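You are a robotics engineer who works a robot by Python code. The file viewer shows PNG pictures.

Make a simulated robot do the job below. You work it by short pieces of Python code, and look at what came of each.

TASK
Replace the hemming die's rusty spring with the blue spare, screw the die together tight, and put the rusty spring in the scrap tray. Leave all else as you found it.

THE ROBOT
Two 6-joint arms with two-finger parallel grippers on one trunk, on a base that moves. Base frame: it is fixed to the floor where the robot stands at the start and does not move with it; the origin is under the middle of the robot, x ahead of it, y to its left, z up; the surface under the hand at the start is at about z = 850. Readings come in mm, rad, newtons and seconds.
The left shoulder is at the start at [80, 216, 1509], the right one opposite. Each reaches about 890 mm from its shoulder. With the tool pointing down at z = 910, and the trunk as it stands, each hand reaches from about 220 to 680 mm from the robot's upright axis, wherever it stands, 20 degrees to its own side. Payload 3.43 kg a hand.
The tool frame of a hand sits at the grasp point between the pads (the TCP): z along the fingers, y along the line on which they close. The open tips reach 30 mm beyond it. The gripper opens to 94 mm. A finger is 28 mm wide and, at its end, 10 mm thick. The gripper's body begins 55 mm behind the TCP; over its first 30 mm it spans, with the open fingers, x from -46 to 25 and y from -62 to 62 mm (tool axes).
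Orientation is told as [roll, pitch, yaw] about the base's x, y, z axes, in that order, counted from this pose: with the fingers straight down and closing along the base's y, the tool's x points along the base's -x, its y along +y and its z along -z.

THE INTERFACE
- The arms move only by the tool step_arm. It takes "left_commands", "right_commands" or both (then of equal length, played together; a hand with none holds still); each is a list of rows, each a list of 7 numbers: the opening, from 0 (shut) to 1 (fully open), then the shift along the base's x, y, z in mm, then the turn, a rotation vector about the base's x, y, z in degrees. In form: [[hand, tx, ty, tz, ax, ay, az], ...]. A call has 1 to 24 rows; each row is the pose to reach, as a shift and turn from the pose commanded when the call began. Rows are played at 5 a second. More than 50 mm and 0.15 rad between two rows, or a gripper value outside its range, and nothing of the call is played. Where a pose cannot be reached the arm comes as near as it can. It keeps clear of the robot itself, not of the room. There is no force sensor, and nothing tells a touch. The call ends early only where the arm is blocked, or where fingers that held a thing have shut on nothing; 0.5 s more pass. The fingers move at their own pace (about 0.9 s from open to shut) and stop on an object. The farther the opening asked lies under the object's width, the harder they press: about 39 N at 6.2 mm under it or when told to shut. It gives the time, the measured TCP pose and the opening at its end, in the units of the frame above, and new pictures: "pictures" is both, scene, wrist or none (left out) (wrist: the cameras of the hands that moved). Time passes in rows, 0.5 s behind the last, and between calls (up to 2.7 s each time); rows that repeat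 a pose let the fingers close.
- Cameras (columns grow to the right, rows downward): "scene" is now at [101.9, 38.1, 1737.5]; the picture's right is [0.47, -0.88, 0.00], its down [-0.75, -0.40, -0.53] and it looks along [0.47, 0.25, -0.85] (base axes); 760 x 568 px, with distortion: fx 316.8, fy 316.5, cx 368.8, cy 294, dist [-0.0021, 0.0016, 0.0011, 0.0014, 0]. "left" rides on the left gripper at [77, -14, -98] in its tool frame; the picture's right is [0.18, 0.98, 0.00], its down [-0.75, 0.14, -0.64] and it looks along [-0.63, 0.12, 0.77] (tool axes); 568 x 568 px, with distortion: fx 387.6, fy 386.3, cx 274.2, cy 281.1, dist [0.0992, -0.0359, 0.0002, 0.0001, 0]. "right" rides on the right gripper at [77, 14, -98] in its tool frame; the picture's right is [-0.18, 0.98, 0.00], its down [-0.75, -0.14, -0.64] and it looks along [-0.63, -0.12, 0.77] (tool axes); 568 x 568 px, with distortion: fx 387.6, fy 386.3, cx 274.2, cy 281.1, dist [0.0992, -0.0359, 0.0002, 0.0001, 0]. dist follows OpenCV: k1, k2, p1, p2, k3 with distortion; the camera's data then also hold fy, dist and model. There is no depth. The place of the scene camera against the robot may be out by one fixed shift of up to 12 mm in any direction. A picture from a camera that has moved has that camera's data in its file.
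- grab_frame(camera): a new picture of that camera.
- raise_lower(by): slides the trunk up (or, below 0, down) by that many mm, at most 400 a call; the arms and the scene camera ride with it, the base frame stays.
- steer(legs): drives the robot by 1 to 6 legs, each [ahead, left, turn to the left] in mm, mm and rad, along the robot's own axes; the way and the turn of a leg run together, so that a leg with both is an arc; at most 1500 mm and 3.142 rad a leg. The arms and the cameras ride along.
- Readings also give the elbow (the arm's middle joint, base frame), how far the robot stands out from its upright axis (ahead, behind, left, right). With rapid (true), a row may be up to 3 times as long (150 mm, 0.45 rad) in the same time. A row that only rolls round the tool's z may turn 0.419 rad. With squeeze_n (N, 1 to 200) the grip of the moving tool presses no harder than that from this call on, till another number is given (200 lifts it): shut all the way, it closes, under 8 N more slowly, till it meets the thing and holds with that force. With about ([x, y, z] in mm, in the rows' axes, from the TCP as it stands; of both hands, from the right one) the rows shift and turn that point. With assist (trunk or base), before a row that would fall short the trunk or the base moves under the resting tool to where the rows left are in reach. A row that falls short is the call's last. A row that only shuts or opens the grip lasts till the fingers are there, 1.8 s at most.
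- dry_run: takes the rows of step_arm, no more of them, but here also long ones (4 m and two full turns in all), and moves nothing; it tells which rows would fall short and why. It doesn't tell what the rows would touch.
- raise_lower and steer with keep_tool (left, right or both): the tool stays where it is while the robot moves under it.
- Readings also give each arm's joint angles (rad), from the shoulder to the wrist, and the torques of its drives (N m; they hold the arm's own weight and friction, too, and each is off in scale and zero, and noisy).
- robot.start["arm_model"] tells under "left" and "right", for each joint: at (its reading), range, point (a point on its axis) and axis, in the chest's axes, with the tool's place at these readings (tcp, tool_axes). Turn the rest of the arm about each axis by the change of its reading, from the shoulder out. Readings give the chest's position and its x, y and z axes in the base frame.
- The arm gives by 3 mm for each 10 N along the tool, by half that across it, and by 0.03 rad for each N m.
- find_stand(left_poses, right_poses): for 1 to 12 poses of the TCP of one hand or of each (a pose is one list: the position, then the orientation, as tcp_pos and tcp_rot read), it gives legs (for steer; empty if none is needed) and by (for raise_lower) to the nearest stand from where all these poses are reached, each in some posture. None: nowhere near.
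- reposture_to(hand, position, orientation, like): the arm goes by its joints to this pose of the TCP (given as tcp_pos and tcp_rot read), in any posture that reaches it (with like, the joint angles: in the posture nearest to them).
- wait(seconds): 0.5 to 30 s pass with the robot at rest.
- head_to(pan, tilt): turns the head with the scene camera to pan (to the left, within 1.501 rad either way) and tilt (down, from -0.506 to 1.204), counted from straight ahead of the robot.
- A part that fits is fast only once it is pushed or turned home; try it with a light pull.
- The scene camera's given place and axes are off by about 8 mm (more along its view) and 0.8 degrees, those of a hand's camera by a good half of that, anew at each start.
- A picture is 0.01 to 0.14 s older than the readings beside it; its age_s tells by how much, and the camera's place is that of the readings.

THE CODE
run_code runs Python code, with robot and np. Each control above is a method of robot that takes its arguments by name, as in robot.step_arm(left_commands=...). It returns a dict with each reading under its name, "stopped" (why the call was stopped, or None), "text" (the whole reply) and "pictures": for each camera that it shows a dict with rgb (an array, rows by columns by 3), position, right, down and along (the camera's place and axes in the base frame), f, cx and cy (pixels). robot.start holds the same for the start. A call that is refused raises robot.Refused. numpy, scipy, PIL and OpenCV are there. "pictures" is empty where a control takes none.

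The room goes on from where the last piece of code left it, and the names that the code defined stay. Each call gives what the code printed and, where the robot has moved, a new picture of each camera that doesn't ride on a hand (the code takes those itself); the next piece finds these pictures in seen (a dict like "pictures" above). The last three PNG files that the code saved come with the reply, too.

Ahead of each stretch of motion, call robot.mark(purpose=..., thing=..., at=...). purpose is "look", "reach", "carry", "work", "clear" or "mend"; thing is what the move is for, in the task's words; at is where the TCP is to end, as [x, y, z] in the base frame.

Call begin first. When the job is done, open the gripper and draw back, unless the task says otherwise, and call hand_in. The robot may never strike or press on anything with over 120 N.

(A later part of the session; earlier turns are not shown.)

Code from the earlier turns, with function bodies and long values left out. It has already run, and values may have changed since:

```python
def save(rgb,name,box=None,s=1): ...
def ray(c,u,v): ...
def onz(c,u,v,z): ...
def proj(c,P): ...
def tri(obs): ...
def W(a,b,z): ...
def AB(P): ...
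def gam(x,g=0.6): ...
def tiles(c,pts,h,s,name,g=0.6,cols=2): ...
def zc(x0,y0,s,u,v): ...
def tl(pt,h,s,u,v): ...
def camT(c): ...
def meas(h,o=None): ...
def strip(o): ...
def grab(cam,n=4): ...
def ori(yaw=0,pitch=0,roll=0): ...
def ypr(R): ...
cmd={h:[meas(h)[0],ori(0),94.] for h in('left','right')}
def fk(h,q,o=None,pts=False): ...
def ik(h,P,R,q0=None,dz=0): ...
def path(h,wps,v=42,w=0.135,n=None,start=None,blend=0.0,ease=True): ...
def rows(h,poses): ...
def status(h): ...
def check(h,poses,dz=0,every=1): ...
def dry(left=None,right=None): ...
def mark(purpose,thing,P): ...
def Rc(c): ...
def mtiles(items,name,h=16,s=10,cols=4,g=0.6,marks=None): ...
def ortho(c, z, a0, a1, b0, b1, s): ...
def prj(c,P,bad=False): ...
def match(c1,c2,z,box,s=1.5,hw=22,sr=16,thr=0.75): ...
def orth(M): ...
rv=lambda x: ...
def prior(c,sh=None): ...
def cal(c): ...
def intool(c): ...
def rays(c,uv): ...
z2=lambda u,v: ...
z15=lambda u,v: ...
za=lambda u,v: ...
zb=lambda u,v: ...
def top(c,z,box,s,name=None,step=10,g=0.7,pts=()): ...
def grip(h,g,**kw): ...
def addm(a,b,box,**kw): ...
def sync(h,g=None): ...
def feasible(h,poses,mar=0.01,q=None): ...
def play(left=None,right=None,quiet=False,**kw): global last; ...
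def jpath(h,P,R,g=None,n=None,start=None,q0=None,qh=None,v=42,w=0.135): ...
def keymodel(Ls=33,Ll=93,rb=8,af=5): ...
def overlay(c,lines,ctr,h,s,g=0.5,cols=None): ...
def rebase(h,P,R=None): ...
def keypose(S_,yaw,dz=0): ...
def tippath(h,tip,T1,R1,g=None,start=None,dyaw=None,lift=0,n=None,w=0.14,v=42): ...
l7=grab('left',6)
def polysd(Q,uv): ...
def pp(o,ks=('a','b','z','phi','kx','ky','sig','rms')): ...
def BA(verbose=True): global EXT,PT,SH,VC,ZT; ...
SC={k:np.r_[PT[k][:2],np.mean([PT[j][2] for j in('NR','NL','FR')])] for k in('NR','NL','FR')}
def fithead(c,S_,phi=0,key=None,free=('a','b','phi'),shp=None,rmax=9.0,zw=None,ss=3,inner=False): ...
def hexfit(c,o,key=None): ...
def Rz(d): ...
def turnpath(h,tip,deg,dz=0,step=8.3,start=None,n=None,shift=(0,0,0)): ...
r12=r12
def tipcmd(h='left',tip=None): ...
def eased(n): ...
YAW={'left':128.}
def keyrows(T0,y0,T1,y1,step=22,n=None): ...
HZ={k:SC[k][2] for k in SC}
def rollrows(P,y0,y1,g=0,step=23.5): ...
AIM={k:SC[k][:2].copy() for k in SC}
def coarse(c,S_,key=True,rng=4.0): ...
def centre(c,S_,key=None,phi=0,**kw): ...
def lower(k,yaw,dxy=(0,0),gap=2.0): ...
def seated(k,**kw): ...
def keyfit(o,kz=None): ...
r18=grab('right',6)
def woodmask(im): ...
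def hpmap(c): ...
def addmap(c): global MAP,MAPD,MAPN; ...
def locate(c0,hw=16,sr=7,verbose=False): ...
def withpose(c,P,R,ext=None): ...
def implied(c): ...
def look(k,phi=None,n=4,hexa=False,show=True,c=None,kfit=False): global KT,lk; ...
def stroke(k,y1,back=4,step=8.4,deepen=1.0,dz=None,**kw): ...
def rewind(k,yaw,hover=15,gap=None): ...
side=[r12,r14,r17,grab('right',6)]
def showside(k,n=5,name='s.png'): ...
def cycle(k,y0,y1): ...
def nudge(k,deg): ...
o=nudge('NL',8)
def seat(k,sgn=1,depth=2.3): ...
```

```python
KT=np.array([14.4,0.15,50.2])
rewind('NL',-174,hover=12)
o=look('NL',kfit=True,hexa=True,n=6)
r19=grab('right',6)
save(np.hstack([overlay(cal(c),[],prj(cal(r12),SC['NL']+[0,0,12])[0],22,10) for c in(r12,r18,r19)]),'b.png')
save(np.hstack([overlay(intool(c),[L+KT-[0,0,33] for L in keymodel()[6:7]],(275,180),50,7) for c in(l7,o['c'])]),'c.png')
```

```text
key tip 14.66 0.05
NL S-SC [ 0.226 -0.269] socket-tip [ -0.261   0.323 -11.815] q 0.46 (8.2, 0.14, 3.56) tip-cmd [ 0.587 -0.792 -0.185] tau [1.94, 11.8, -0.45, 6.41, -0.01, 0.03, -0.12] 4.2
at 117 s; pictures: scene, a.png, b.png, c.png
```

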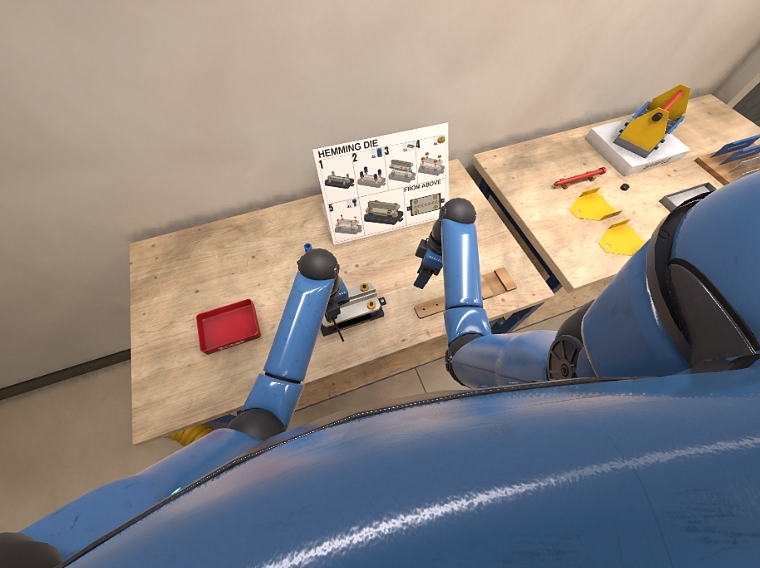

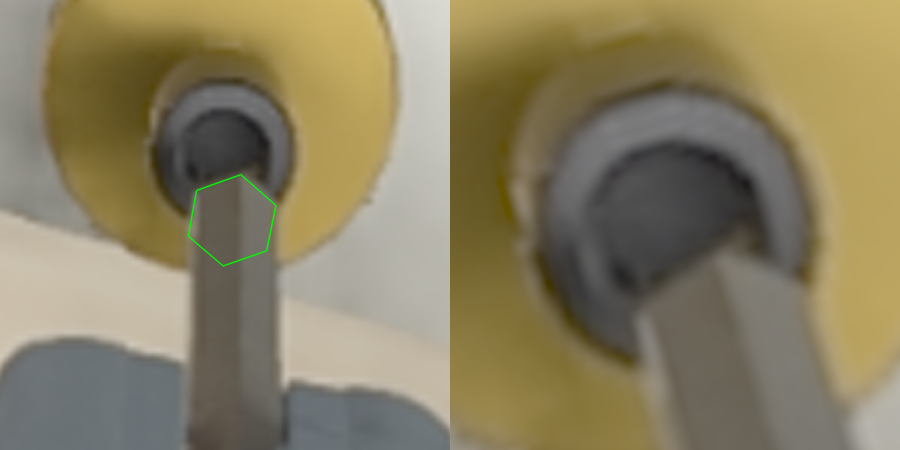

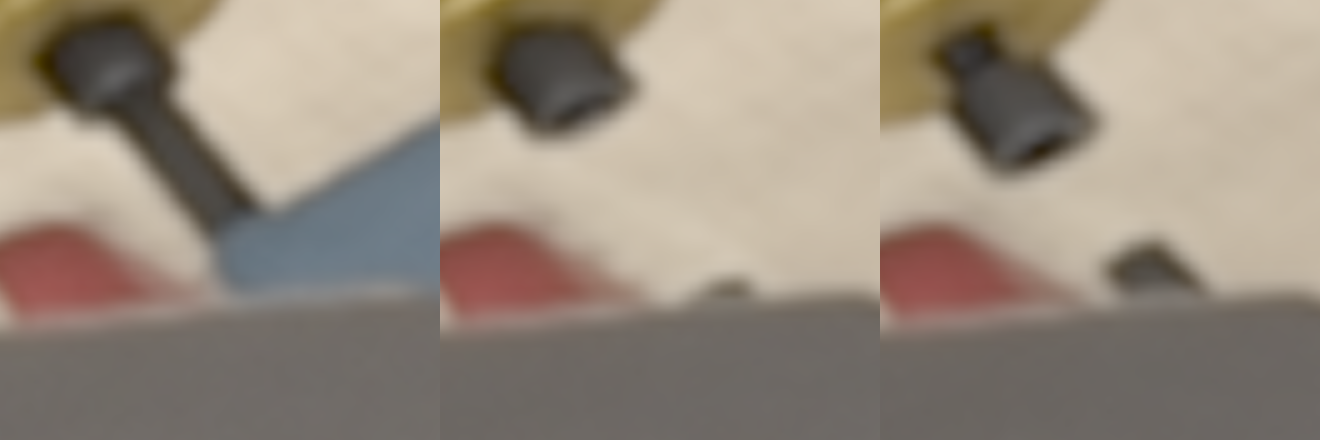

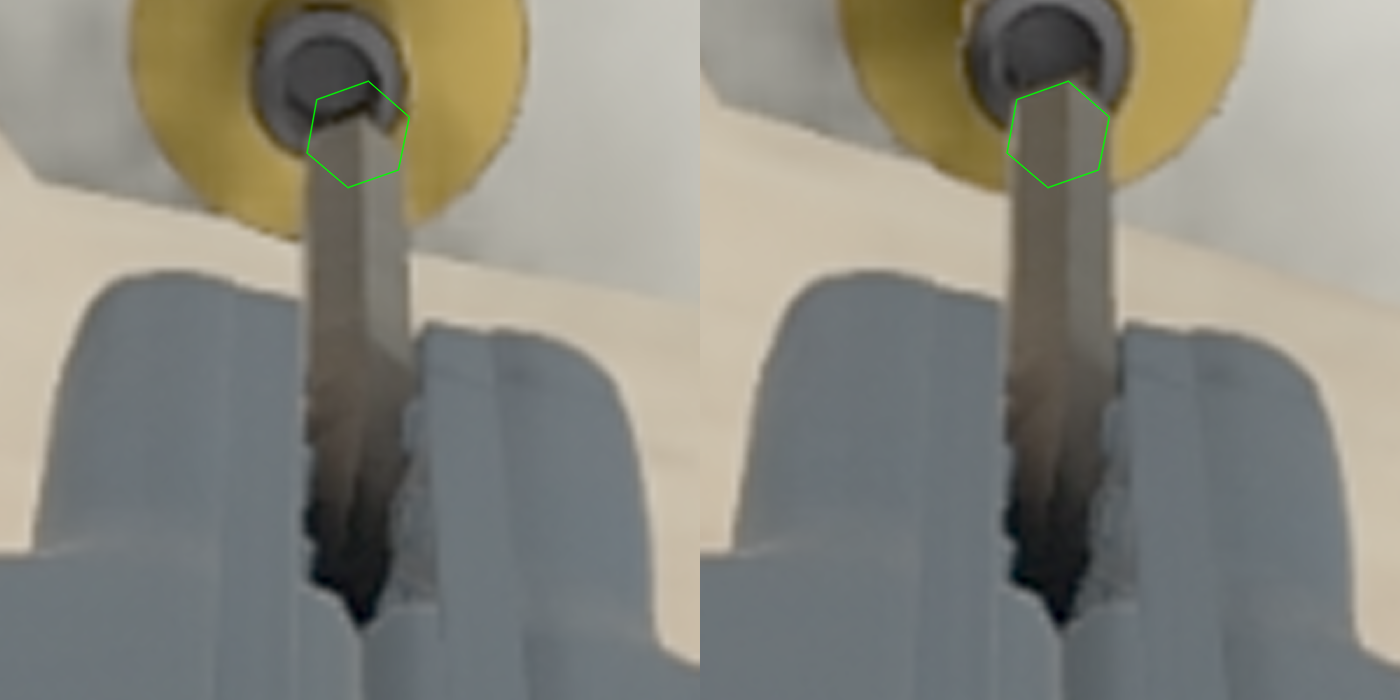

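```python
rc=locate(r19,verbose=True);u0=prj(cal(r12),SC['NL']+[0,0,12])[0]-22
c=o['c'];X,e=tri([(rc,u0[0]+25.6,u0[1]+25.8),(c,*prj(intool(c),np.array([14.66,.05,50.2]))[0])]);print(c['R'].T@(X-c['P']),e)
X,e=tri([(rc,u0[0]+16.5,u0[1]+14.2),(c,*prj(c,o['S'])[0])]);print(X-SC['NL'],e)
KT=np.array([14.5,0.05,50.6]);KTILT=3.6
def keypose(S_,yaw,dz=0):
    R=ori(yaw)@rv([0,-KTILT,0]);return np.array(S_)+[0,0,dz]-R@KT,R
for dz in (0,-40,-70):
    for k in SC:
        q=None;out=[]
        for y in range(-180,121,30):
            q,e,m=ik('left',*keypose(SC[k],y,-3 if k[0]=='F' else 20),q,dz);out.append((e,q[3],q[5],q[6]-np.radians(y)))
        out=np.array(out);print(dz,k,out[:,0].max(),out[:,1].min().round(2),out[:,2].min().round(2),np.degrees([out[0,3],out[-1,3]]))
```

```text
locate n 339 rms 0.4 [ 0.344  0.384  0.145 -0.02  -0.123 -0.077] sd [0.047 0.035 0.048 0.013 0.014 0.007]
[14.385  0.016 50.448] [0.18, 0.18]
[ 0.13  -0.201  5.25 ] [0.19, 0.19]
0 NR 0.0 1.15 -1.73 [45.356 45.089]
0 NL 0.0 1.52 -1.85 [34.723 33.988]
0 FR 0.0 0.75 -1.51 [40.596 41.071]
0 FL 0.0 1.22 -1.7 [30.572 30.367]
-40 NR 0.0 1.27 -1.85 [45.68  44.972]
-40 NL 0.0 1.62 -1.97 [34.993 33.78 ]
-40 FR 0.0 0.93 -1.66 [40.952 40.894]
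-40 FL 0.0 1.34 -1.83 [30.806 30.14 ]
-70 NR 0.0 1.34 -1.94 [45.92  44.885]
-70 NL 0.0 1.68 -2.06 [35.208 33.615]
-70 FR 0.0 1.03 -1.76 [41.185 40.778]
-70 FL 0.0 1.42 -1.91 [30.981 29.97 ]
at 117 s; pictures: none, as the robot has not moved
```

```python
def rewind(k,yaw,hover=12,gap=None):
    y0=YAW['left'];P0,Ra,_=cmd['left'];P1,R1=keypose(np.r_[AIM[k],max(HZ[k]+hover,945)],yaw)
    far=np.linalg.norm(P1[:2]-P0[:2])>40
    ps=[(P0+[0,0,z],Ra,0) for z in((3,9,19) if far else (3,8))]
    ps+=path('left',[(P1,R1@Rz(yaw-y0),0)],start=ps[-1],v=35 if far else 12,ease=far)
    if abs(yaw-y0)>1: ps+=[(P1,R1@Rz((yaw-y0)*(1-t)),0) for t in eased(int(np.ceil(abs(yaw-y0)/23.5))+1)]
    if gap is not None: ps+=path('left',[(*keypose(np.r_[AIM[k],HZ[k]+gap],yaw),0)],v=9,start=ps[-1])
    mark('reach' if far else 'work','screw',ps[-1][0])
    play(left=ps,quiet=True);YAW['left']=yaw
def seat(k,sgn=1,depth=2.2,gain=0.7,sweep=4):
    o=look(k,show='b.png');assert o['q']>0.2 and np.linalg.norm(o['d'][:2])<2.5
    T=tipcmd();d=np.r_[o['d'][:2],0];d=np.sign(d)*np.maximum(abs(d)*gain,abs(d)-.25);gap=-o['d'][2];y=YAW['left']
    mark('work','screw',cmd['left'][0]+d-[0,0,gap+depth])
    play(left=[(*keypose(T+d,y+sgn*dy*sweep,-z),0) for z,dy in ((gap*.2,0),(gap*.9,0),(gap+depth*.4,.25),(gap+depth*.75,.6),(gap+depth,1))],quiet=True);YAW['left']=y+sweep*sgn
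    o=look(k,show='c.png');print('   offset in tool',(o['c']['R'].T@np.r_[o['d'][:2],0])[:2]);return o
for k in SC: AIM[k]=SC[k][:2]+[-.25,.35]
T=tipcmd();lower('NL',-173,AIM['NL']-T[:2],gap=1.3)
o=seat('NL');assert o['d'][2]>1.2
stroke('NL',130,back=0);look('NL');side.append(grab('right',6));showside('NL')
```

```text
NL S-SC [ 0.284 -0.332] socket-tip [-0.582  1.157 -1.646] q 0.42  tip-cmd [ 1.116 -1.84   0.346] tau [2.21, 12.72, -0.43, 6.24, 0.12, -0.05, -0.13] 4.2
NL S-SC [0.012 0.086] socket-tip [ 0.283 -0.386  1.893] q 0.39  tip-cmd [ 0.387 -0.785  0.653] tau [2.06, 13.25, -0.45, 6.21, 0.11, -0.08, -0.06] 4.2
   offset in tool [0.205 0.433]
NL S-SC [ 0.67  -0.538] socket-tip [ 0.07  -0.415  3.607] q 0.41  tip-cmd [ 0.85  -0.473 -0.061] tau [2.6, 13.77, -0.34, 6.61, -0.02, 0.96, -0.06] 4.2
at 127 s; pictures: scene, c.png, a.png, s.png
```

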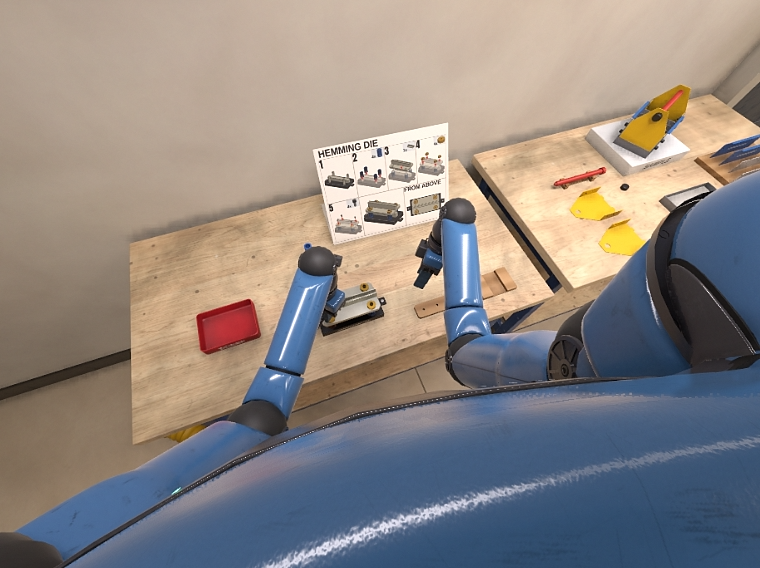

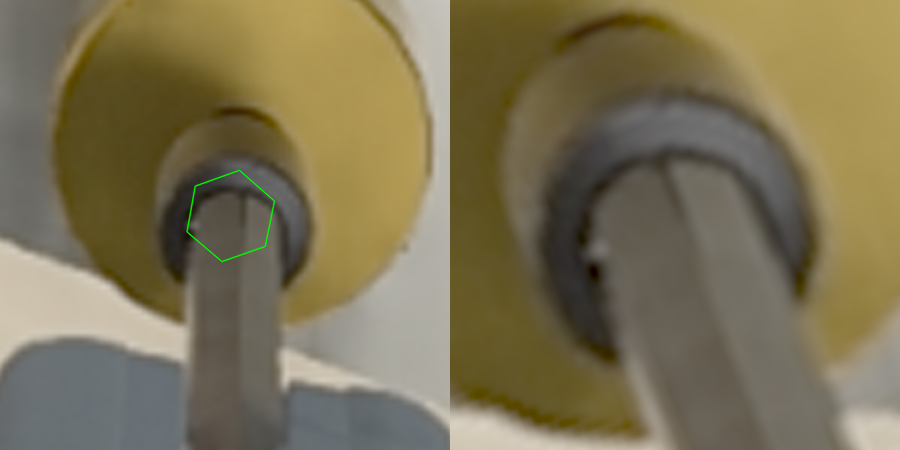

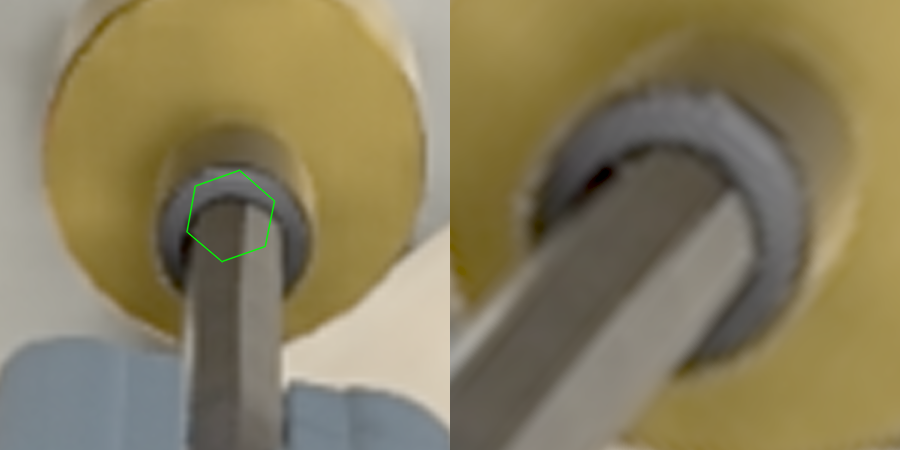

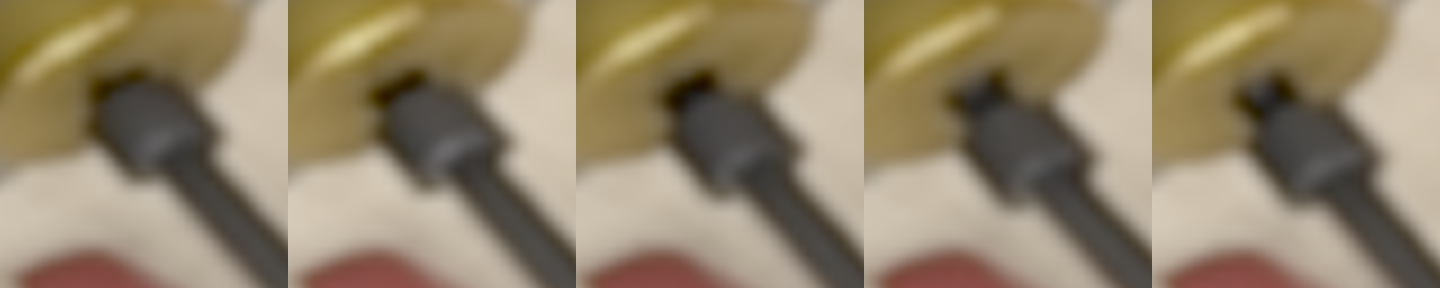

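```python
HZ['NL']=SC['NL'][2]+5
rewind('FR',-180,hover=18)
o=look('FR',kfit=True,hexa=True,n=8)
r20=grab('right',4);save(r20['rgb'],'b.png',(280,160,568,370),4)
```

```text
key tip 14.56 0.11
FR S-SC [-0.2    0.058] socket-tip [ -0.029   0.899 -16.946] q 0.42 (-2.6, 0.26, 3.67) tip-cmd [ 0.079 -1.191 -1.054] tau [2.3, 18.65, -0.4, 5.87, 0.14, -0.07, -0.11] 4.2
at 133 s; pictures: scene, a.png, b.png
```

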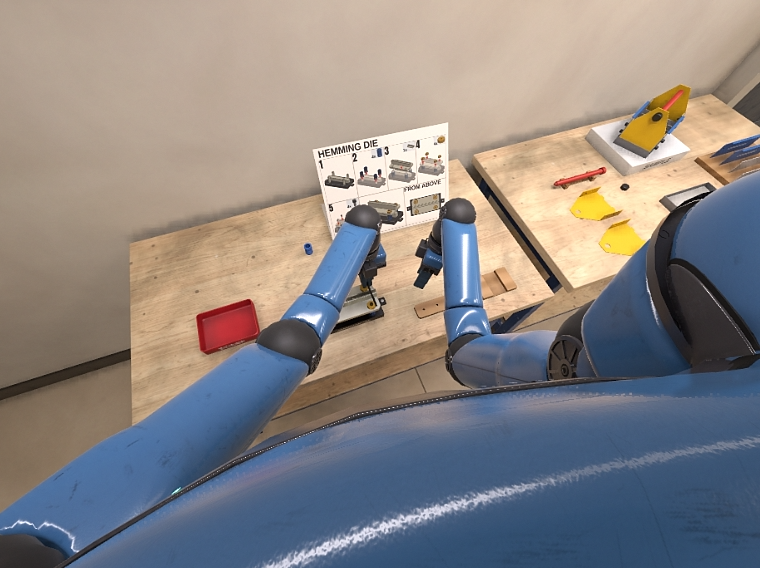

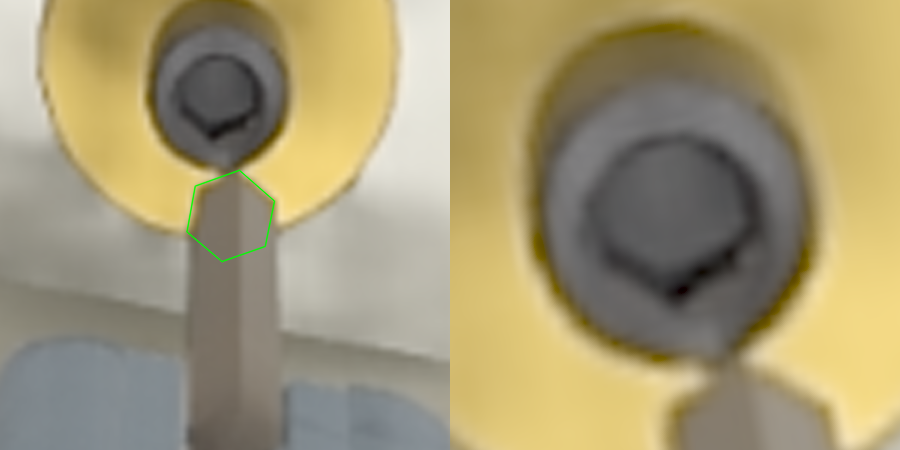

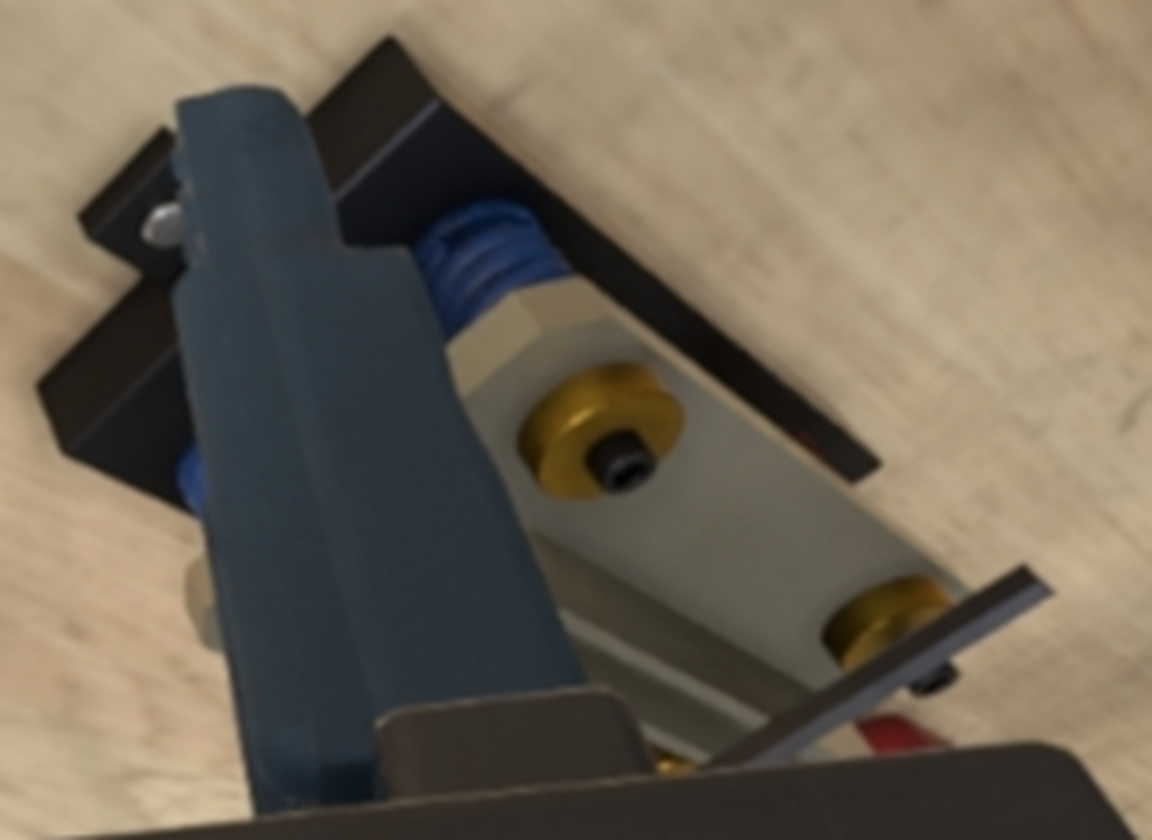

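```python
KT[:2]=[14.55,0.1]
AIM['FR']=SC['FR'][:2]+[-.2,.6]
T=tipcmd()
mark('reach','screw',keypose(SC['FR'],-181)[0])
play(left=path('left',[(*keypose(np.r_[AIM['FR'],HZ['FR']+2.0],-182),0)],v=9),right=path('right',[(cmd['right'][0]+[-5,-22,0],None,22)],v=10),quiet=True);YAW['left']=-182
o=seat('FR');assert o['d'][2]>1.2
stroke('FR',125,back=2);look('FR')
```

```text
FR S-SC [ 0.194 -0.051] socket-tip [-0.218  1.297 -0.789] q 0.47  tip-cmd [ 0.612 -1.948 -1.211] tau [1.96, 18.16, -0.38, 6.06, 0.08, 0.04, -0.09] 4.2
FR S-SC [0.142 0.031] socket-tip [0.103 0.037 0.502] q 0.45  tip-cmd [ 0.392 -1.653  0.487] tau [2.2, 17.44, -0.54, 5.78, 0.14, 0.38, -0.17] 4.2
   offset in tool [ 0.104 -0.033]
Traceback (most recent call last):
  File "code54", line 7, in <module>
    o=seat('FR');assert o['d'][2]>1.2
                        ^^^^^^^^^^^^^
AssertionError
at 135 s; pictures: scene, b.png, c.png
```

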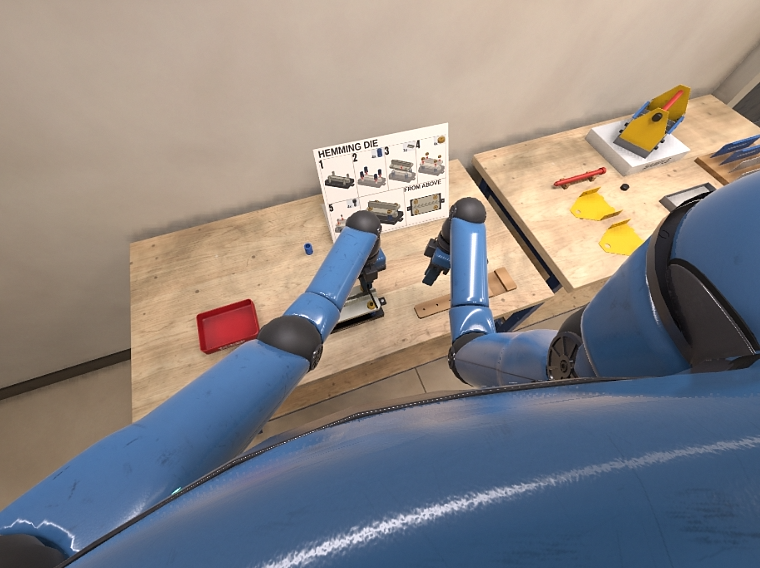

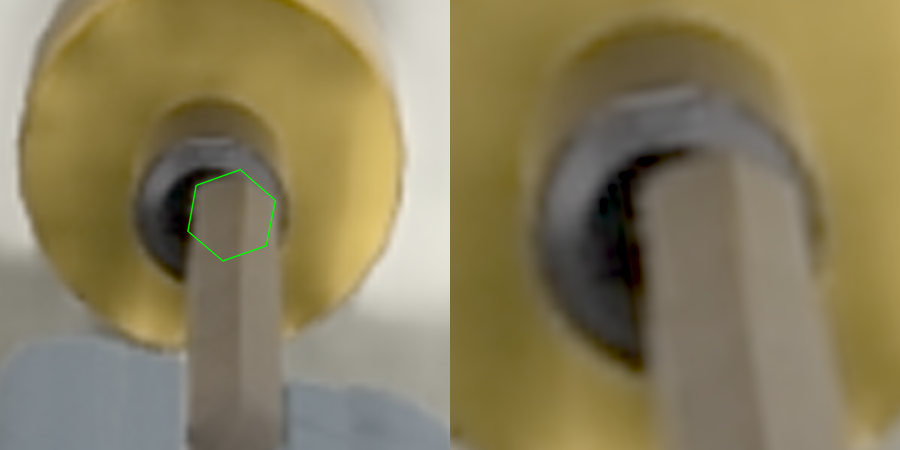

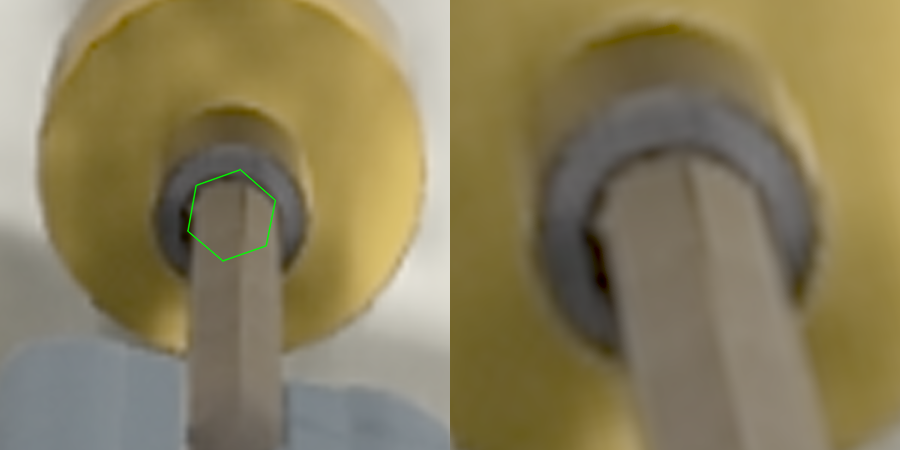

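```python
o=nudge('FR',6)
```

```text
FR S-SC [0.115 0.003] socket-tip [ 0.222 -0.035  2.153] q 0.39  tip-cmd [ 0.246 -1.609 -1.164] tau [1.9, 20.31, -0.41, 6.32, 0.1, 0.35, -0.04] 4.2
at 136 s; pictures: scene, c.png
```

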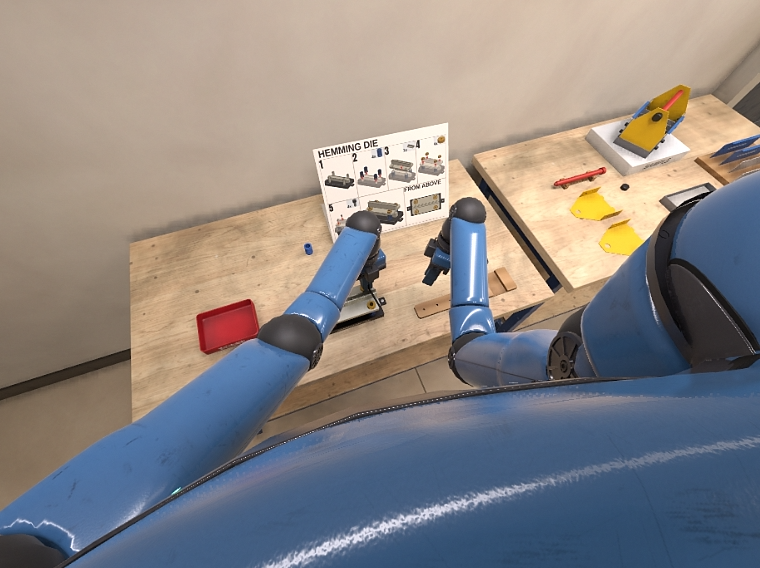

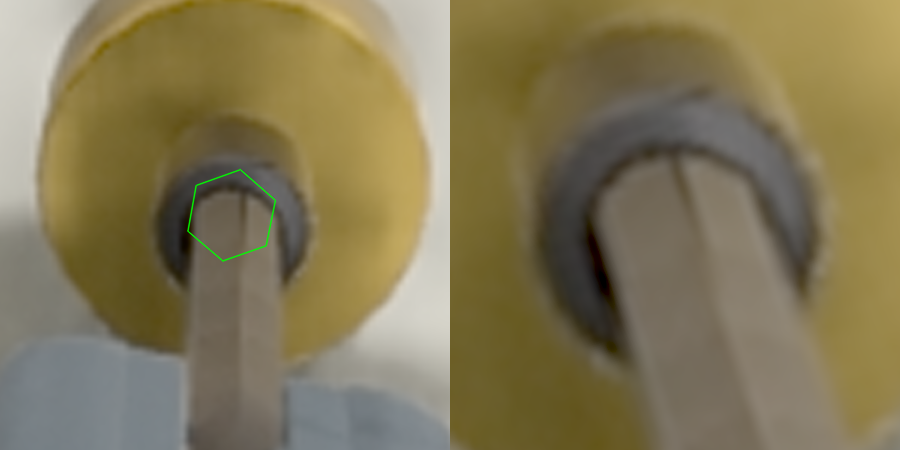

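```python
AIM['FR']=SC['FR'][:2]+[-.3,1.3];DZ={k:0. for k in SC};DZ['FR']=1.1;DZ['NR']=.5;DZ['FL']=.5
stroke('FR',125,back=0);look('FR')
def cycle(k,y0,y1,**kw):
    sg=np.sign(y1-y0)
    rewind(k,y0,gap=1.3+DZ[k]);o=seat(k,sg,sweep=8)
    for i in range(2):
        if o['d'][2]<1.2: o=nudge(k,6*sg)
    assert o['d'][2]>1.2
    off=(o['c']['R'].T@np.r_[o['d'][:2],0])[0];assert abs(off)<0.7,'key shifted'
    stroke(k,y1,back=-4,**kw);o=look(k);print('   end offset in tool',(o['c']['R'].T@np.r_[o['d'][:2],0])[:2],'up',round(HZ[k]-SC[k][2],2));return o
cycle('FR',-178,125)
```

```text
FR S-SC [0.197 0.118] socket-tip [-0.005 -0.205  2.264] q 0.44  tip-cmd [ 0.502 -0.977 -0.275] tau [2.58, 18.45, -0.37, 5.96, 0.09, 0.17, -0.11] 4.2
FR S-SC [0.061 0.163] socket-tip [ 0.162  0.268 -1.393] q 0.45  tip-cmd [ 0.199 -1.405 -1.007] tau [2.1, 18.01, -0.4, 6.17, 0.07, 0.0, -0.07] 4.2
FR S-SC [-0.042 -0.053] socket-tip [ 0.135 -0.087  1.368] q 0.39  tip-cmd [ 0.01  -1.454 -0.175] tau [1.19, 17.84, -0.38, 5.67, 0.19, 0.06, -0.11] 4.2
   offset in tool [0.118 0.109]
FR S-SC [0.151 0.24 ] socket-tip [-0.007 -0.24   2.134] q 0.44  tip-cmd [ 0.458 -0.82   0.059] tau [2.65, 19.62, -0.41, 6.16, -0.12, 0.18, -0.12] 4.2
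   end offset in tool [0.193 0.143] up 1.66
at 158 s; pictures: scene, b.png, c.png, a.png
```

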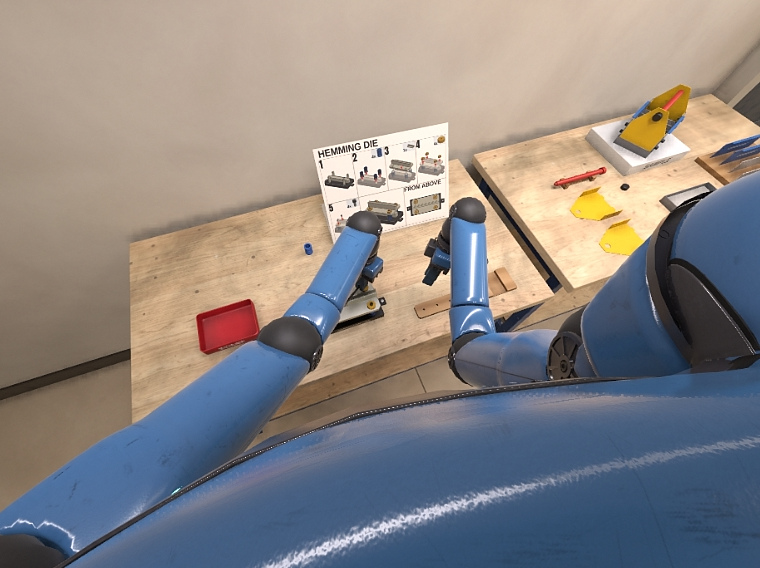

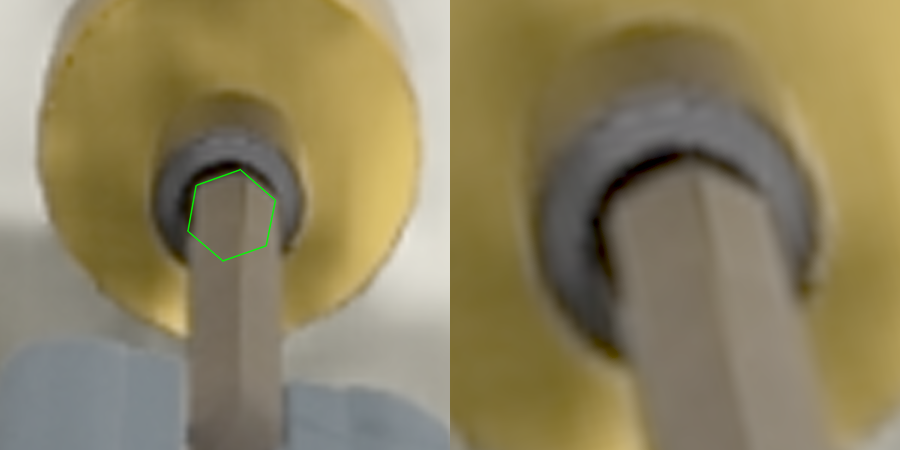

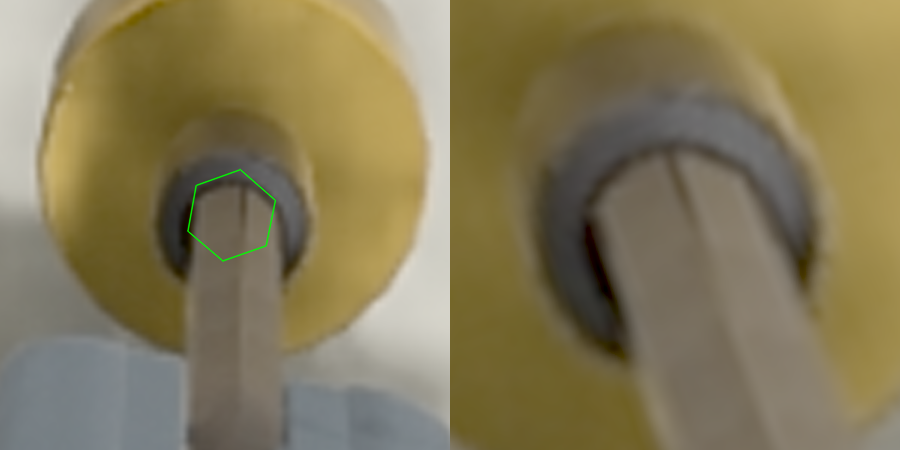

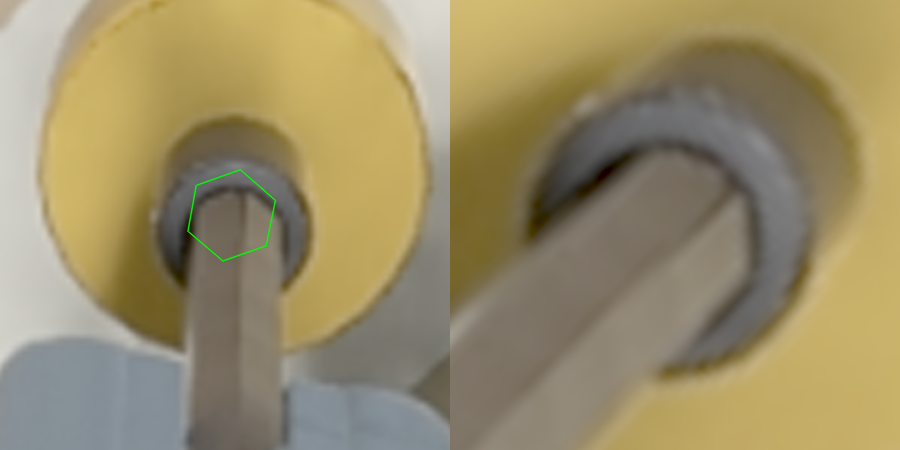

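```python
for y1 in (125,125,125,129): o=cycle('FR',-178,y1,deepen=0.7)
```

```text
FR S-SC [0.019 0.072] socket-tip [-0.786  0.421 -1.574] q 0.44  tip-cmd [ 1.104 -1.649 -0.826] tau [1.93, 18.11, -0.32, 6.17, 0.06, -0.02, -0.07] 4.2
FR S-SC [-0.046 -0.097] socket-tip [ 0.215 -0.129  1.235] q 0.38  tip-cmd [ 0.589 -1.563  0.138] tau [1.86, 17.19, -0.43, 5.37, 0.27, 0.09, -0.08] 4.2
   offset in tool [0.189 0.164]
FR S-SC [0.139 0.034] socket-tip [-0.031 -0.349  2.51 ] q 0.43  tip-cmd [ 0.471 -0.917 -0.436] tau [2.56, 19.2, -0.47, 6.57, -0.35, 0.8, -0.08] 4.2
   end offset in tool [0.267 0.227] up 2.49
FR S-SC [ 0.009 -0.089] socket-tip [-0.73   0.241 -2.012] q 0.44  tip-cmd [ 1.039 -1.63  -0.388] tau [1.7, 18.04, -0.51, 6.12, 0.05, 0.0, -0.08] 4.2
FR S-SC [-0.242  0.078] socket-tip [ 0.072 -0.218  1.552] q 0.36  tip-cmd [ 0.497 -1.172  0.261] tau [2.54, 17.56, -0.48, 5.75, 0.11, -0.08, -0.15] 4.2
   offset in tool [0.034 0.227]
FR S-SC [ 0.195 -0.017] socket-tip [-0.005 -0.425  2.807] q 0.42  tip-cmd [ 0.5   -0.891 -0.295] tau [2.27, 18.61, -0.33, 6.41, -0.24, 0.61, -0.12] 4.2
   end offset in tool [0.346 0.246] up 3.32
FR S-SC [-0.102  0.051] socket-tip [-0.565 -0.546 -0.884] q 0.39  tip-cmd [ 0.763 -0.704 -1.516] tau [2.02, 18.45, -0.48, 6.2, 0.05, 0.05, -0.08] 4.2
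FR S-SC [-0.096 -0.097] socket-tip [ 0.258 -0.142  0.476] q 0.39  tip-cmd [ 0.341 -0.872  0.208] tau [0.8, 17.54, -0.39, 4.81, 0.32, 0.35, -0.15] 4.2
   offset in tool [0.23  0.183]
FR S-SC [-0.134 -0.147] socket-tip [ 0.126 -0.202  0.355] q 0.37  tip-cmd [ 0.435 -0.863  0.33 ] tau [0.98, 16.91, -0.39, 5.47, 0.74, 0.58, -0.15] 4.2
FR S-SC [ 0.072 -0.081] socket-tip [ 0.306  0.161 -0.045] q 0.44  tip-cmd [ 0.461 -1.161  0.729] tau [1.13, 17.96, -0.51, 5.55, 0.64, 0.16, -0.12] 4.2
Traceback (most recent call last):
  File "code57", line 2, in <module>
    for y1 in (125,125,125,129): o=cycle('FR',-178,y1,deepen=0.7)
                                   ~~~~~^^^^^^^^^^^^^^^^^^^^^^^^^
  File "code56", line 9, in cycle
    assert o['d'][2]>1.2
           ^^^^^^^^^^^^^
AssertionError
at 193 s; pictures: scene, a.png, b.png, c.png
```

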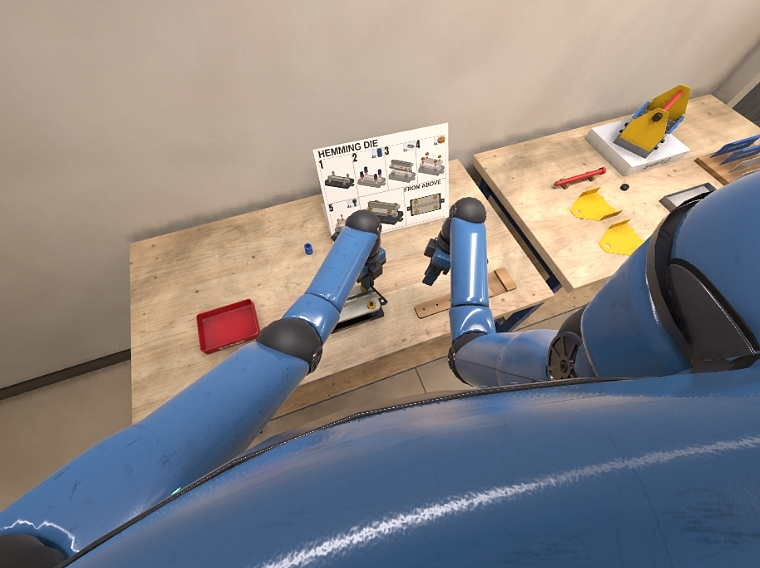

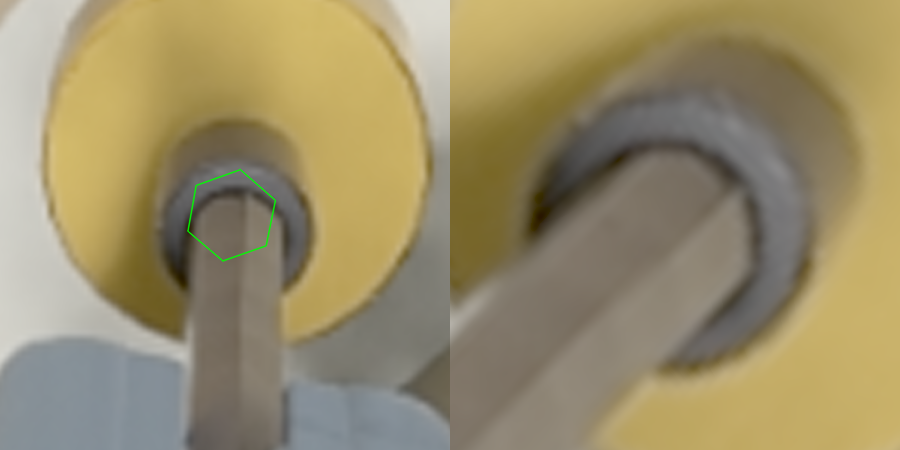

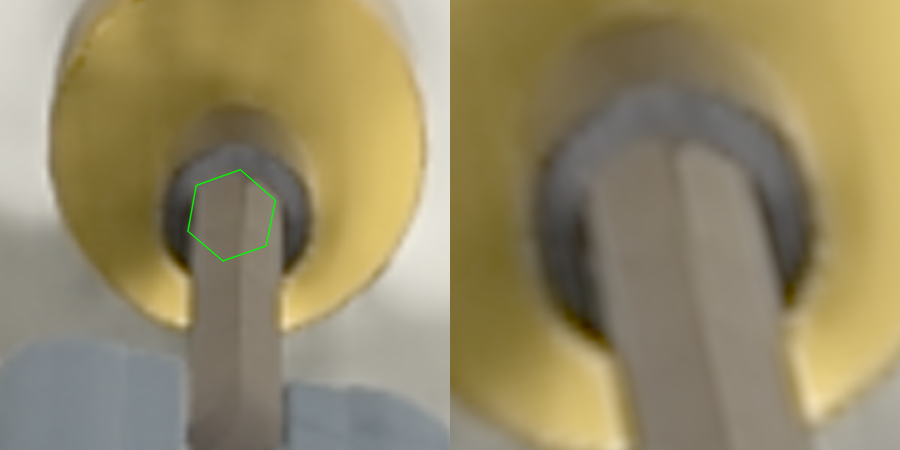

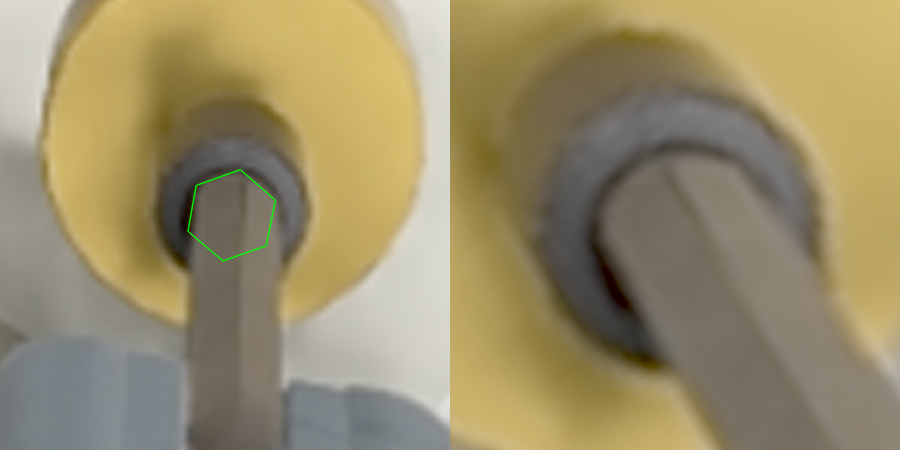

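```python
o=nudge('FR',-24);print(YAW)
def cycle(k,y0,y1,**kw):
    sg=np.sign(y1-y0)
    rewind(k,y0,gap=1.3+DZ[k]);o=seat(k,sg,sweep=4,depth=2.5)
    if o['d'][2]<1.1: o=nudge(k,4*sg)
    assert o['d'][2]>1.1
    off=(o['c']['R'].T@np.r_[o['d'][:2],0])[0];assert abs(off)<0.7,'key shifted'
    stroke(k,y1,back=2,**kw);o=look(k);print('   end offset in tool',(o['c']['R'].T@np.r_[o['d'][:2],0])[:2],'up',round(HZ[k]-SC[k][2],2));return o
assert o['d'][2]>1.2
KT[:2]=[14.7,0.2]
stroke('FR',125,back=7,deepen=.7);look('FR')
o=cycle('FR',-181,129,deepen=0.5)
```

```text
FR S-SC [-0.095 -0.037] socket-tip [ 0.192 -0.175  1.083] q 0.39  tip-cmd [ 0.408 -0.78  -0.398] tau [1.37, 18.59, -0.6, 5.44, 0.3, 0.27, -0.16] 4.2
{'left': np.int64(-182)}
Traceback (most recent call last):
  File "code58", line 10, in <module>
    assert o['d'][2]>1.2
           ^^^^^^^^^^^^^
AssertionError
at 195 s; pictures: scene, c.png
```

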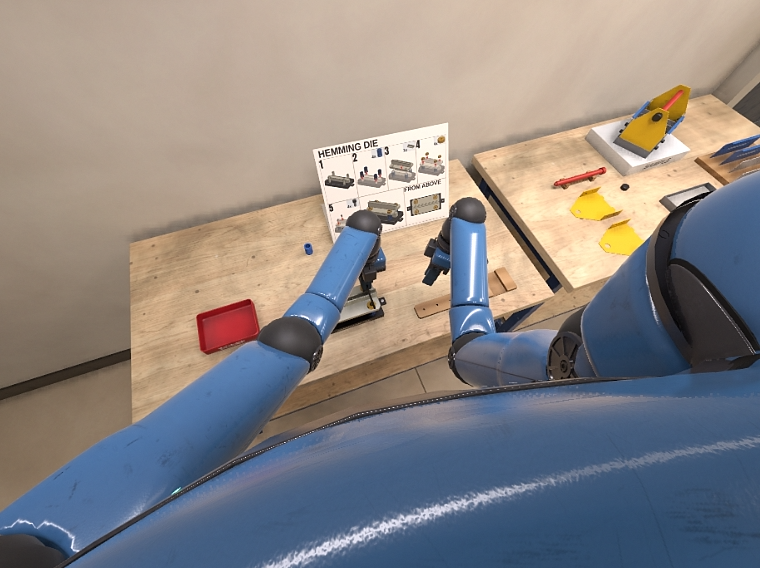

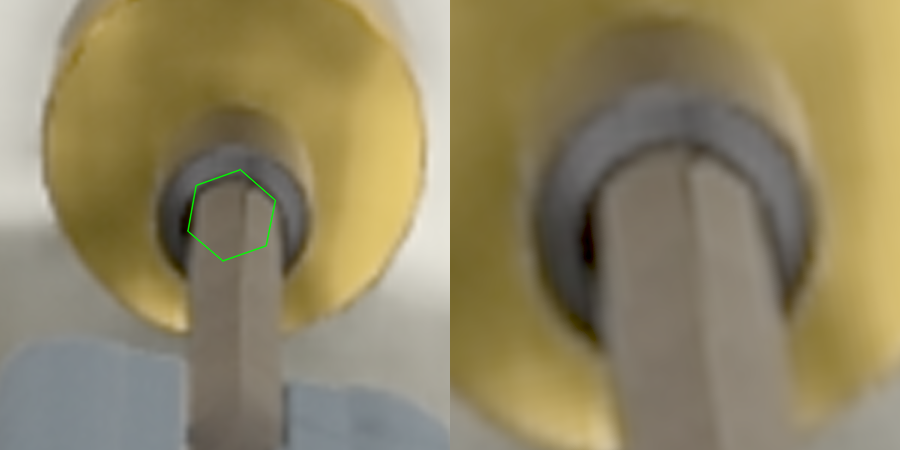

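```python
def nudge(k,deg,dz=0):
    T=tipcmd();y=YAW['left'];n=max(2,int(np.ceil(abs(deg)/3.5)))
    play(left=[(*keypose(T,y+deg*(i+1)/n,dz*min(1,(i+1)/2)),0) for i in range(n)],quiet=True);YAW['left']=y+deg
    return look(k,show='c.png')
def seat(k,sgn=1,depth=2.5,gain=0.7,sweep=4):
    o=look(k,show='b.png');assert o['q']>0.2 and np.linalg.norm(o['d'][:2])<2.5
    T=tipcmd();d=np.r_[o['d'][:2],0];d=np.sign(d)*np.maximum(abs(d)*gain,abs(d)-.25);gap=-o['d'][2];y=YAW['left'];tot=T[2]-(HZ[k]+DZ[k]*.5-depth);dp=tot-gap
    mark('work','screw',cmd['left'][0]+d-[0,0,tot])
    play(left=[(*keypose(T+d,y+sgn*dy*sweep,-z),0) for z,dy in ((gap*.2,0),(gap*.9,0),(gap+dp*.45,.2),(gap+dp*.85,.55),(tot,1))],quiet=True);YAW['left']=y+sweep*sgn
    o=look(k,show='c.png');print('   offset in tool',(o['c']['R'].T@np.r_[o['d'][:2],0])[:2]);return o
o=nudge('FR',3,-1.2)
assert o['d'][2]>1.4
KT[:2]=[14.7,0.2]
stroke('FR',125,back=4,deepen=.5);look('FR')
o=cycle('FR',-180,129,deepen=0.4)
```

```text
FR S-SC [ 0.126 -0.079] socket-tip [ 0.389 -0.102  2.537] q 0.4  tip-cmd [ 0.432 -0.895 -0.652] tau [1.27, 18.25, -0.33, 6.2, 0.58, 0.19, -0.14] 4.2
FR S-SC [ 0.246 -0.102] socket-tip [ 0.112 -0.305  2.736] q 0.41  tip-cmd [ 0.434 -1.097 -0.342] tau [2.04, 19.53, -0.49, 6.48, -0.25, 0.47, -0.06] 4.2
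FR S-SC [-0.102 -0.183] socket-tip [-0.761 -0.075 -2.873] q 0.38  tip-cmd [ 0.96  -1.409  0.473] tau [2.03, 18.73, -0.44, 5.65, 0.08, 0.08, -0.08] 4.2
FR S-SC [ 0.1   -0.077] socket-tip [ 0.169 -0.081  1.846] q 0.39  tip-cmd [ 0.764 -1.244  0.104] tau [1.4, 18.8, -0.29, 5.73, 0.22, 0.19, -0.09] 4.2
   offset in tool [0.163 0.093]
FR S-SC [ 0.43  -0.057] socket-tip [ 0.328 -0.458  2.737] q 0.39  tip-cmd [ 0.403 -0.899 -0.387] tau [3.49, 18.81, -0.4, 6.06, -0.34, 0.26, -0.09] 4.2
   end offset in tool [0.561 0.033] up 4.99
at 218 s; pictures: scene, b.png, c.png, a.png
```

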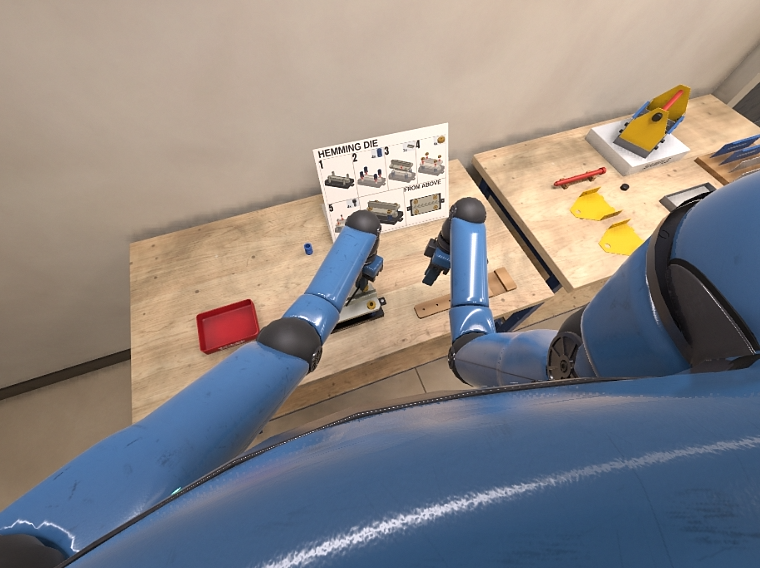

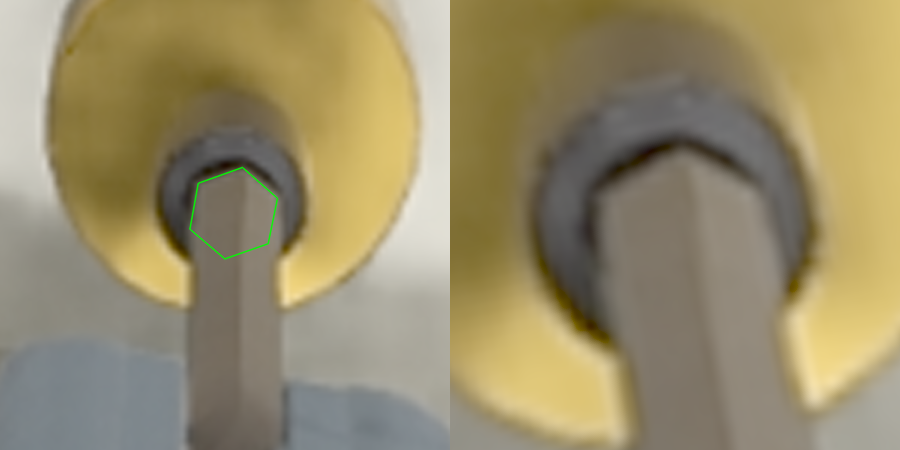

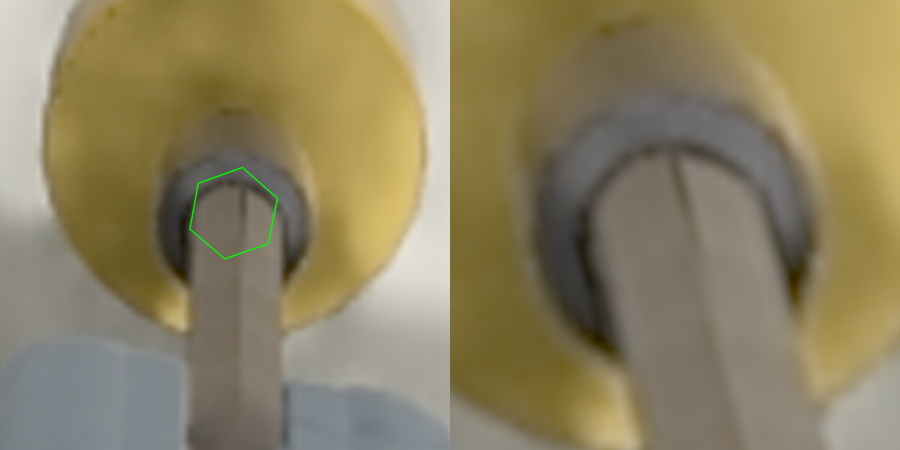

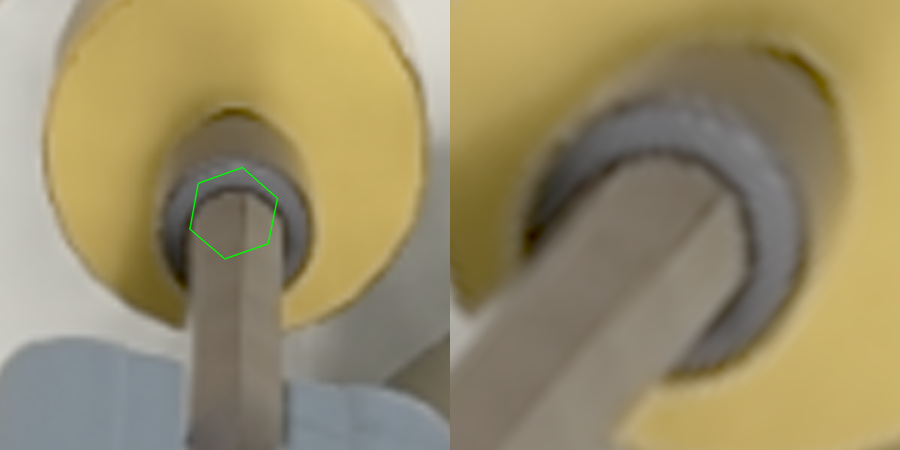

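```python
AIM['NR']=SC['NR'][:2]+[-.5,1.2]
rewind('NR',-180,hover=18)
o=look('NR',kfit=True,hexa=True,n=8)
r21=grab('right',6);save(r21['rgb'],'b.png',(280,160,568,370),4)
```

```text
INFEASIBLE left [581.559 245.064 999.19 ] [128.951  -2.565   2.17 ] [-0.769  0.538  0.     1.111  0.033 -1.698  3.023] 0.0 -0.022
Traceback (most recent call last):
  File "code60", line 3, in <module>
    rewind('NR',-180,hover=18)
    ~~~~~~^^^^^^^^^^^^^^^^^^^^
  File "code52", line 10, in rewind
    play(left=ps,quiet=True);YAW['left']=yaw
    ~~~~^^^^^^^^^^^^^^^^^^^^
  File "code17", line 15, in play
    assert feasible(h,H[h]); H[h]+=[H[h][-1]]*(n-len(H[h]))
           ~~~~~~~~^^^^^^^^
AssertionError
at 218 s; pictures: none, as the robot has not moved
```

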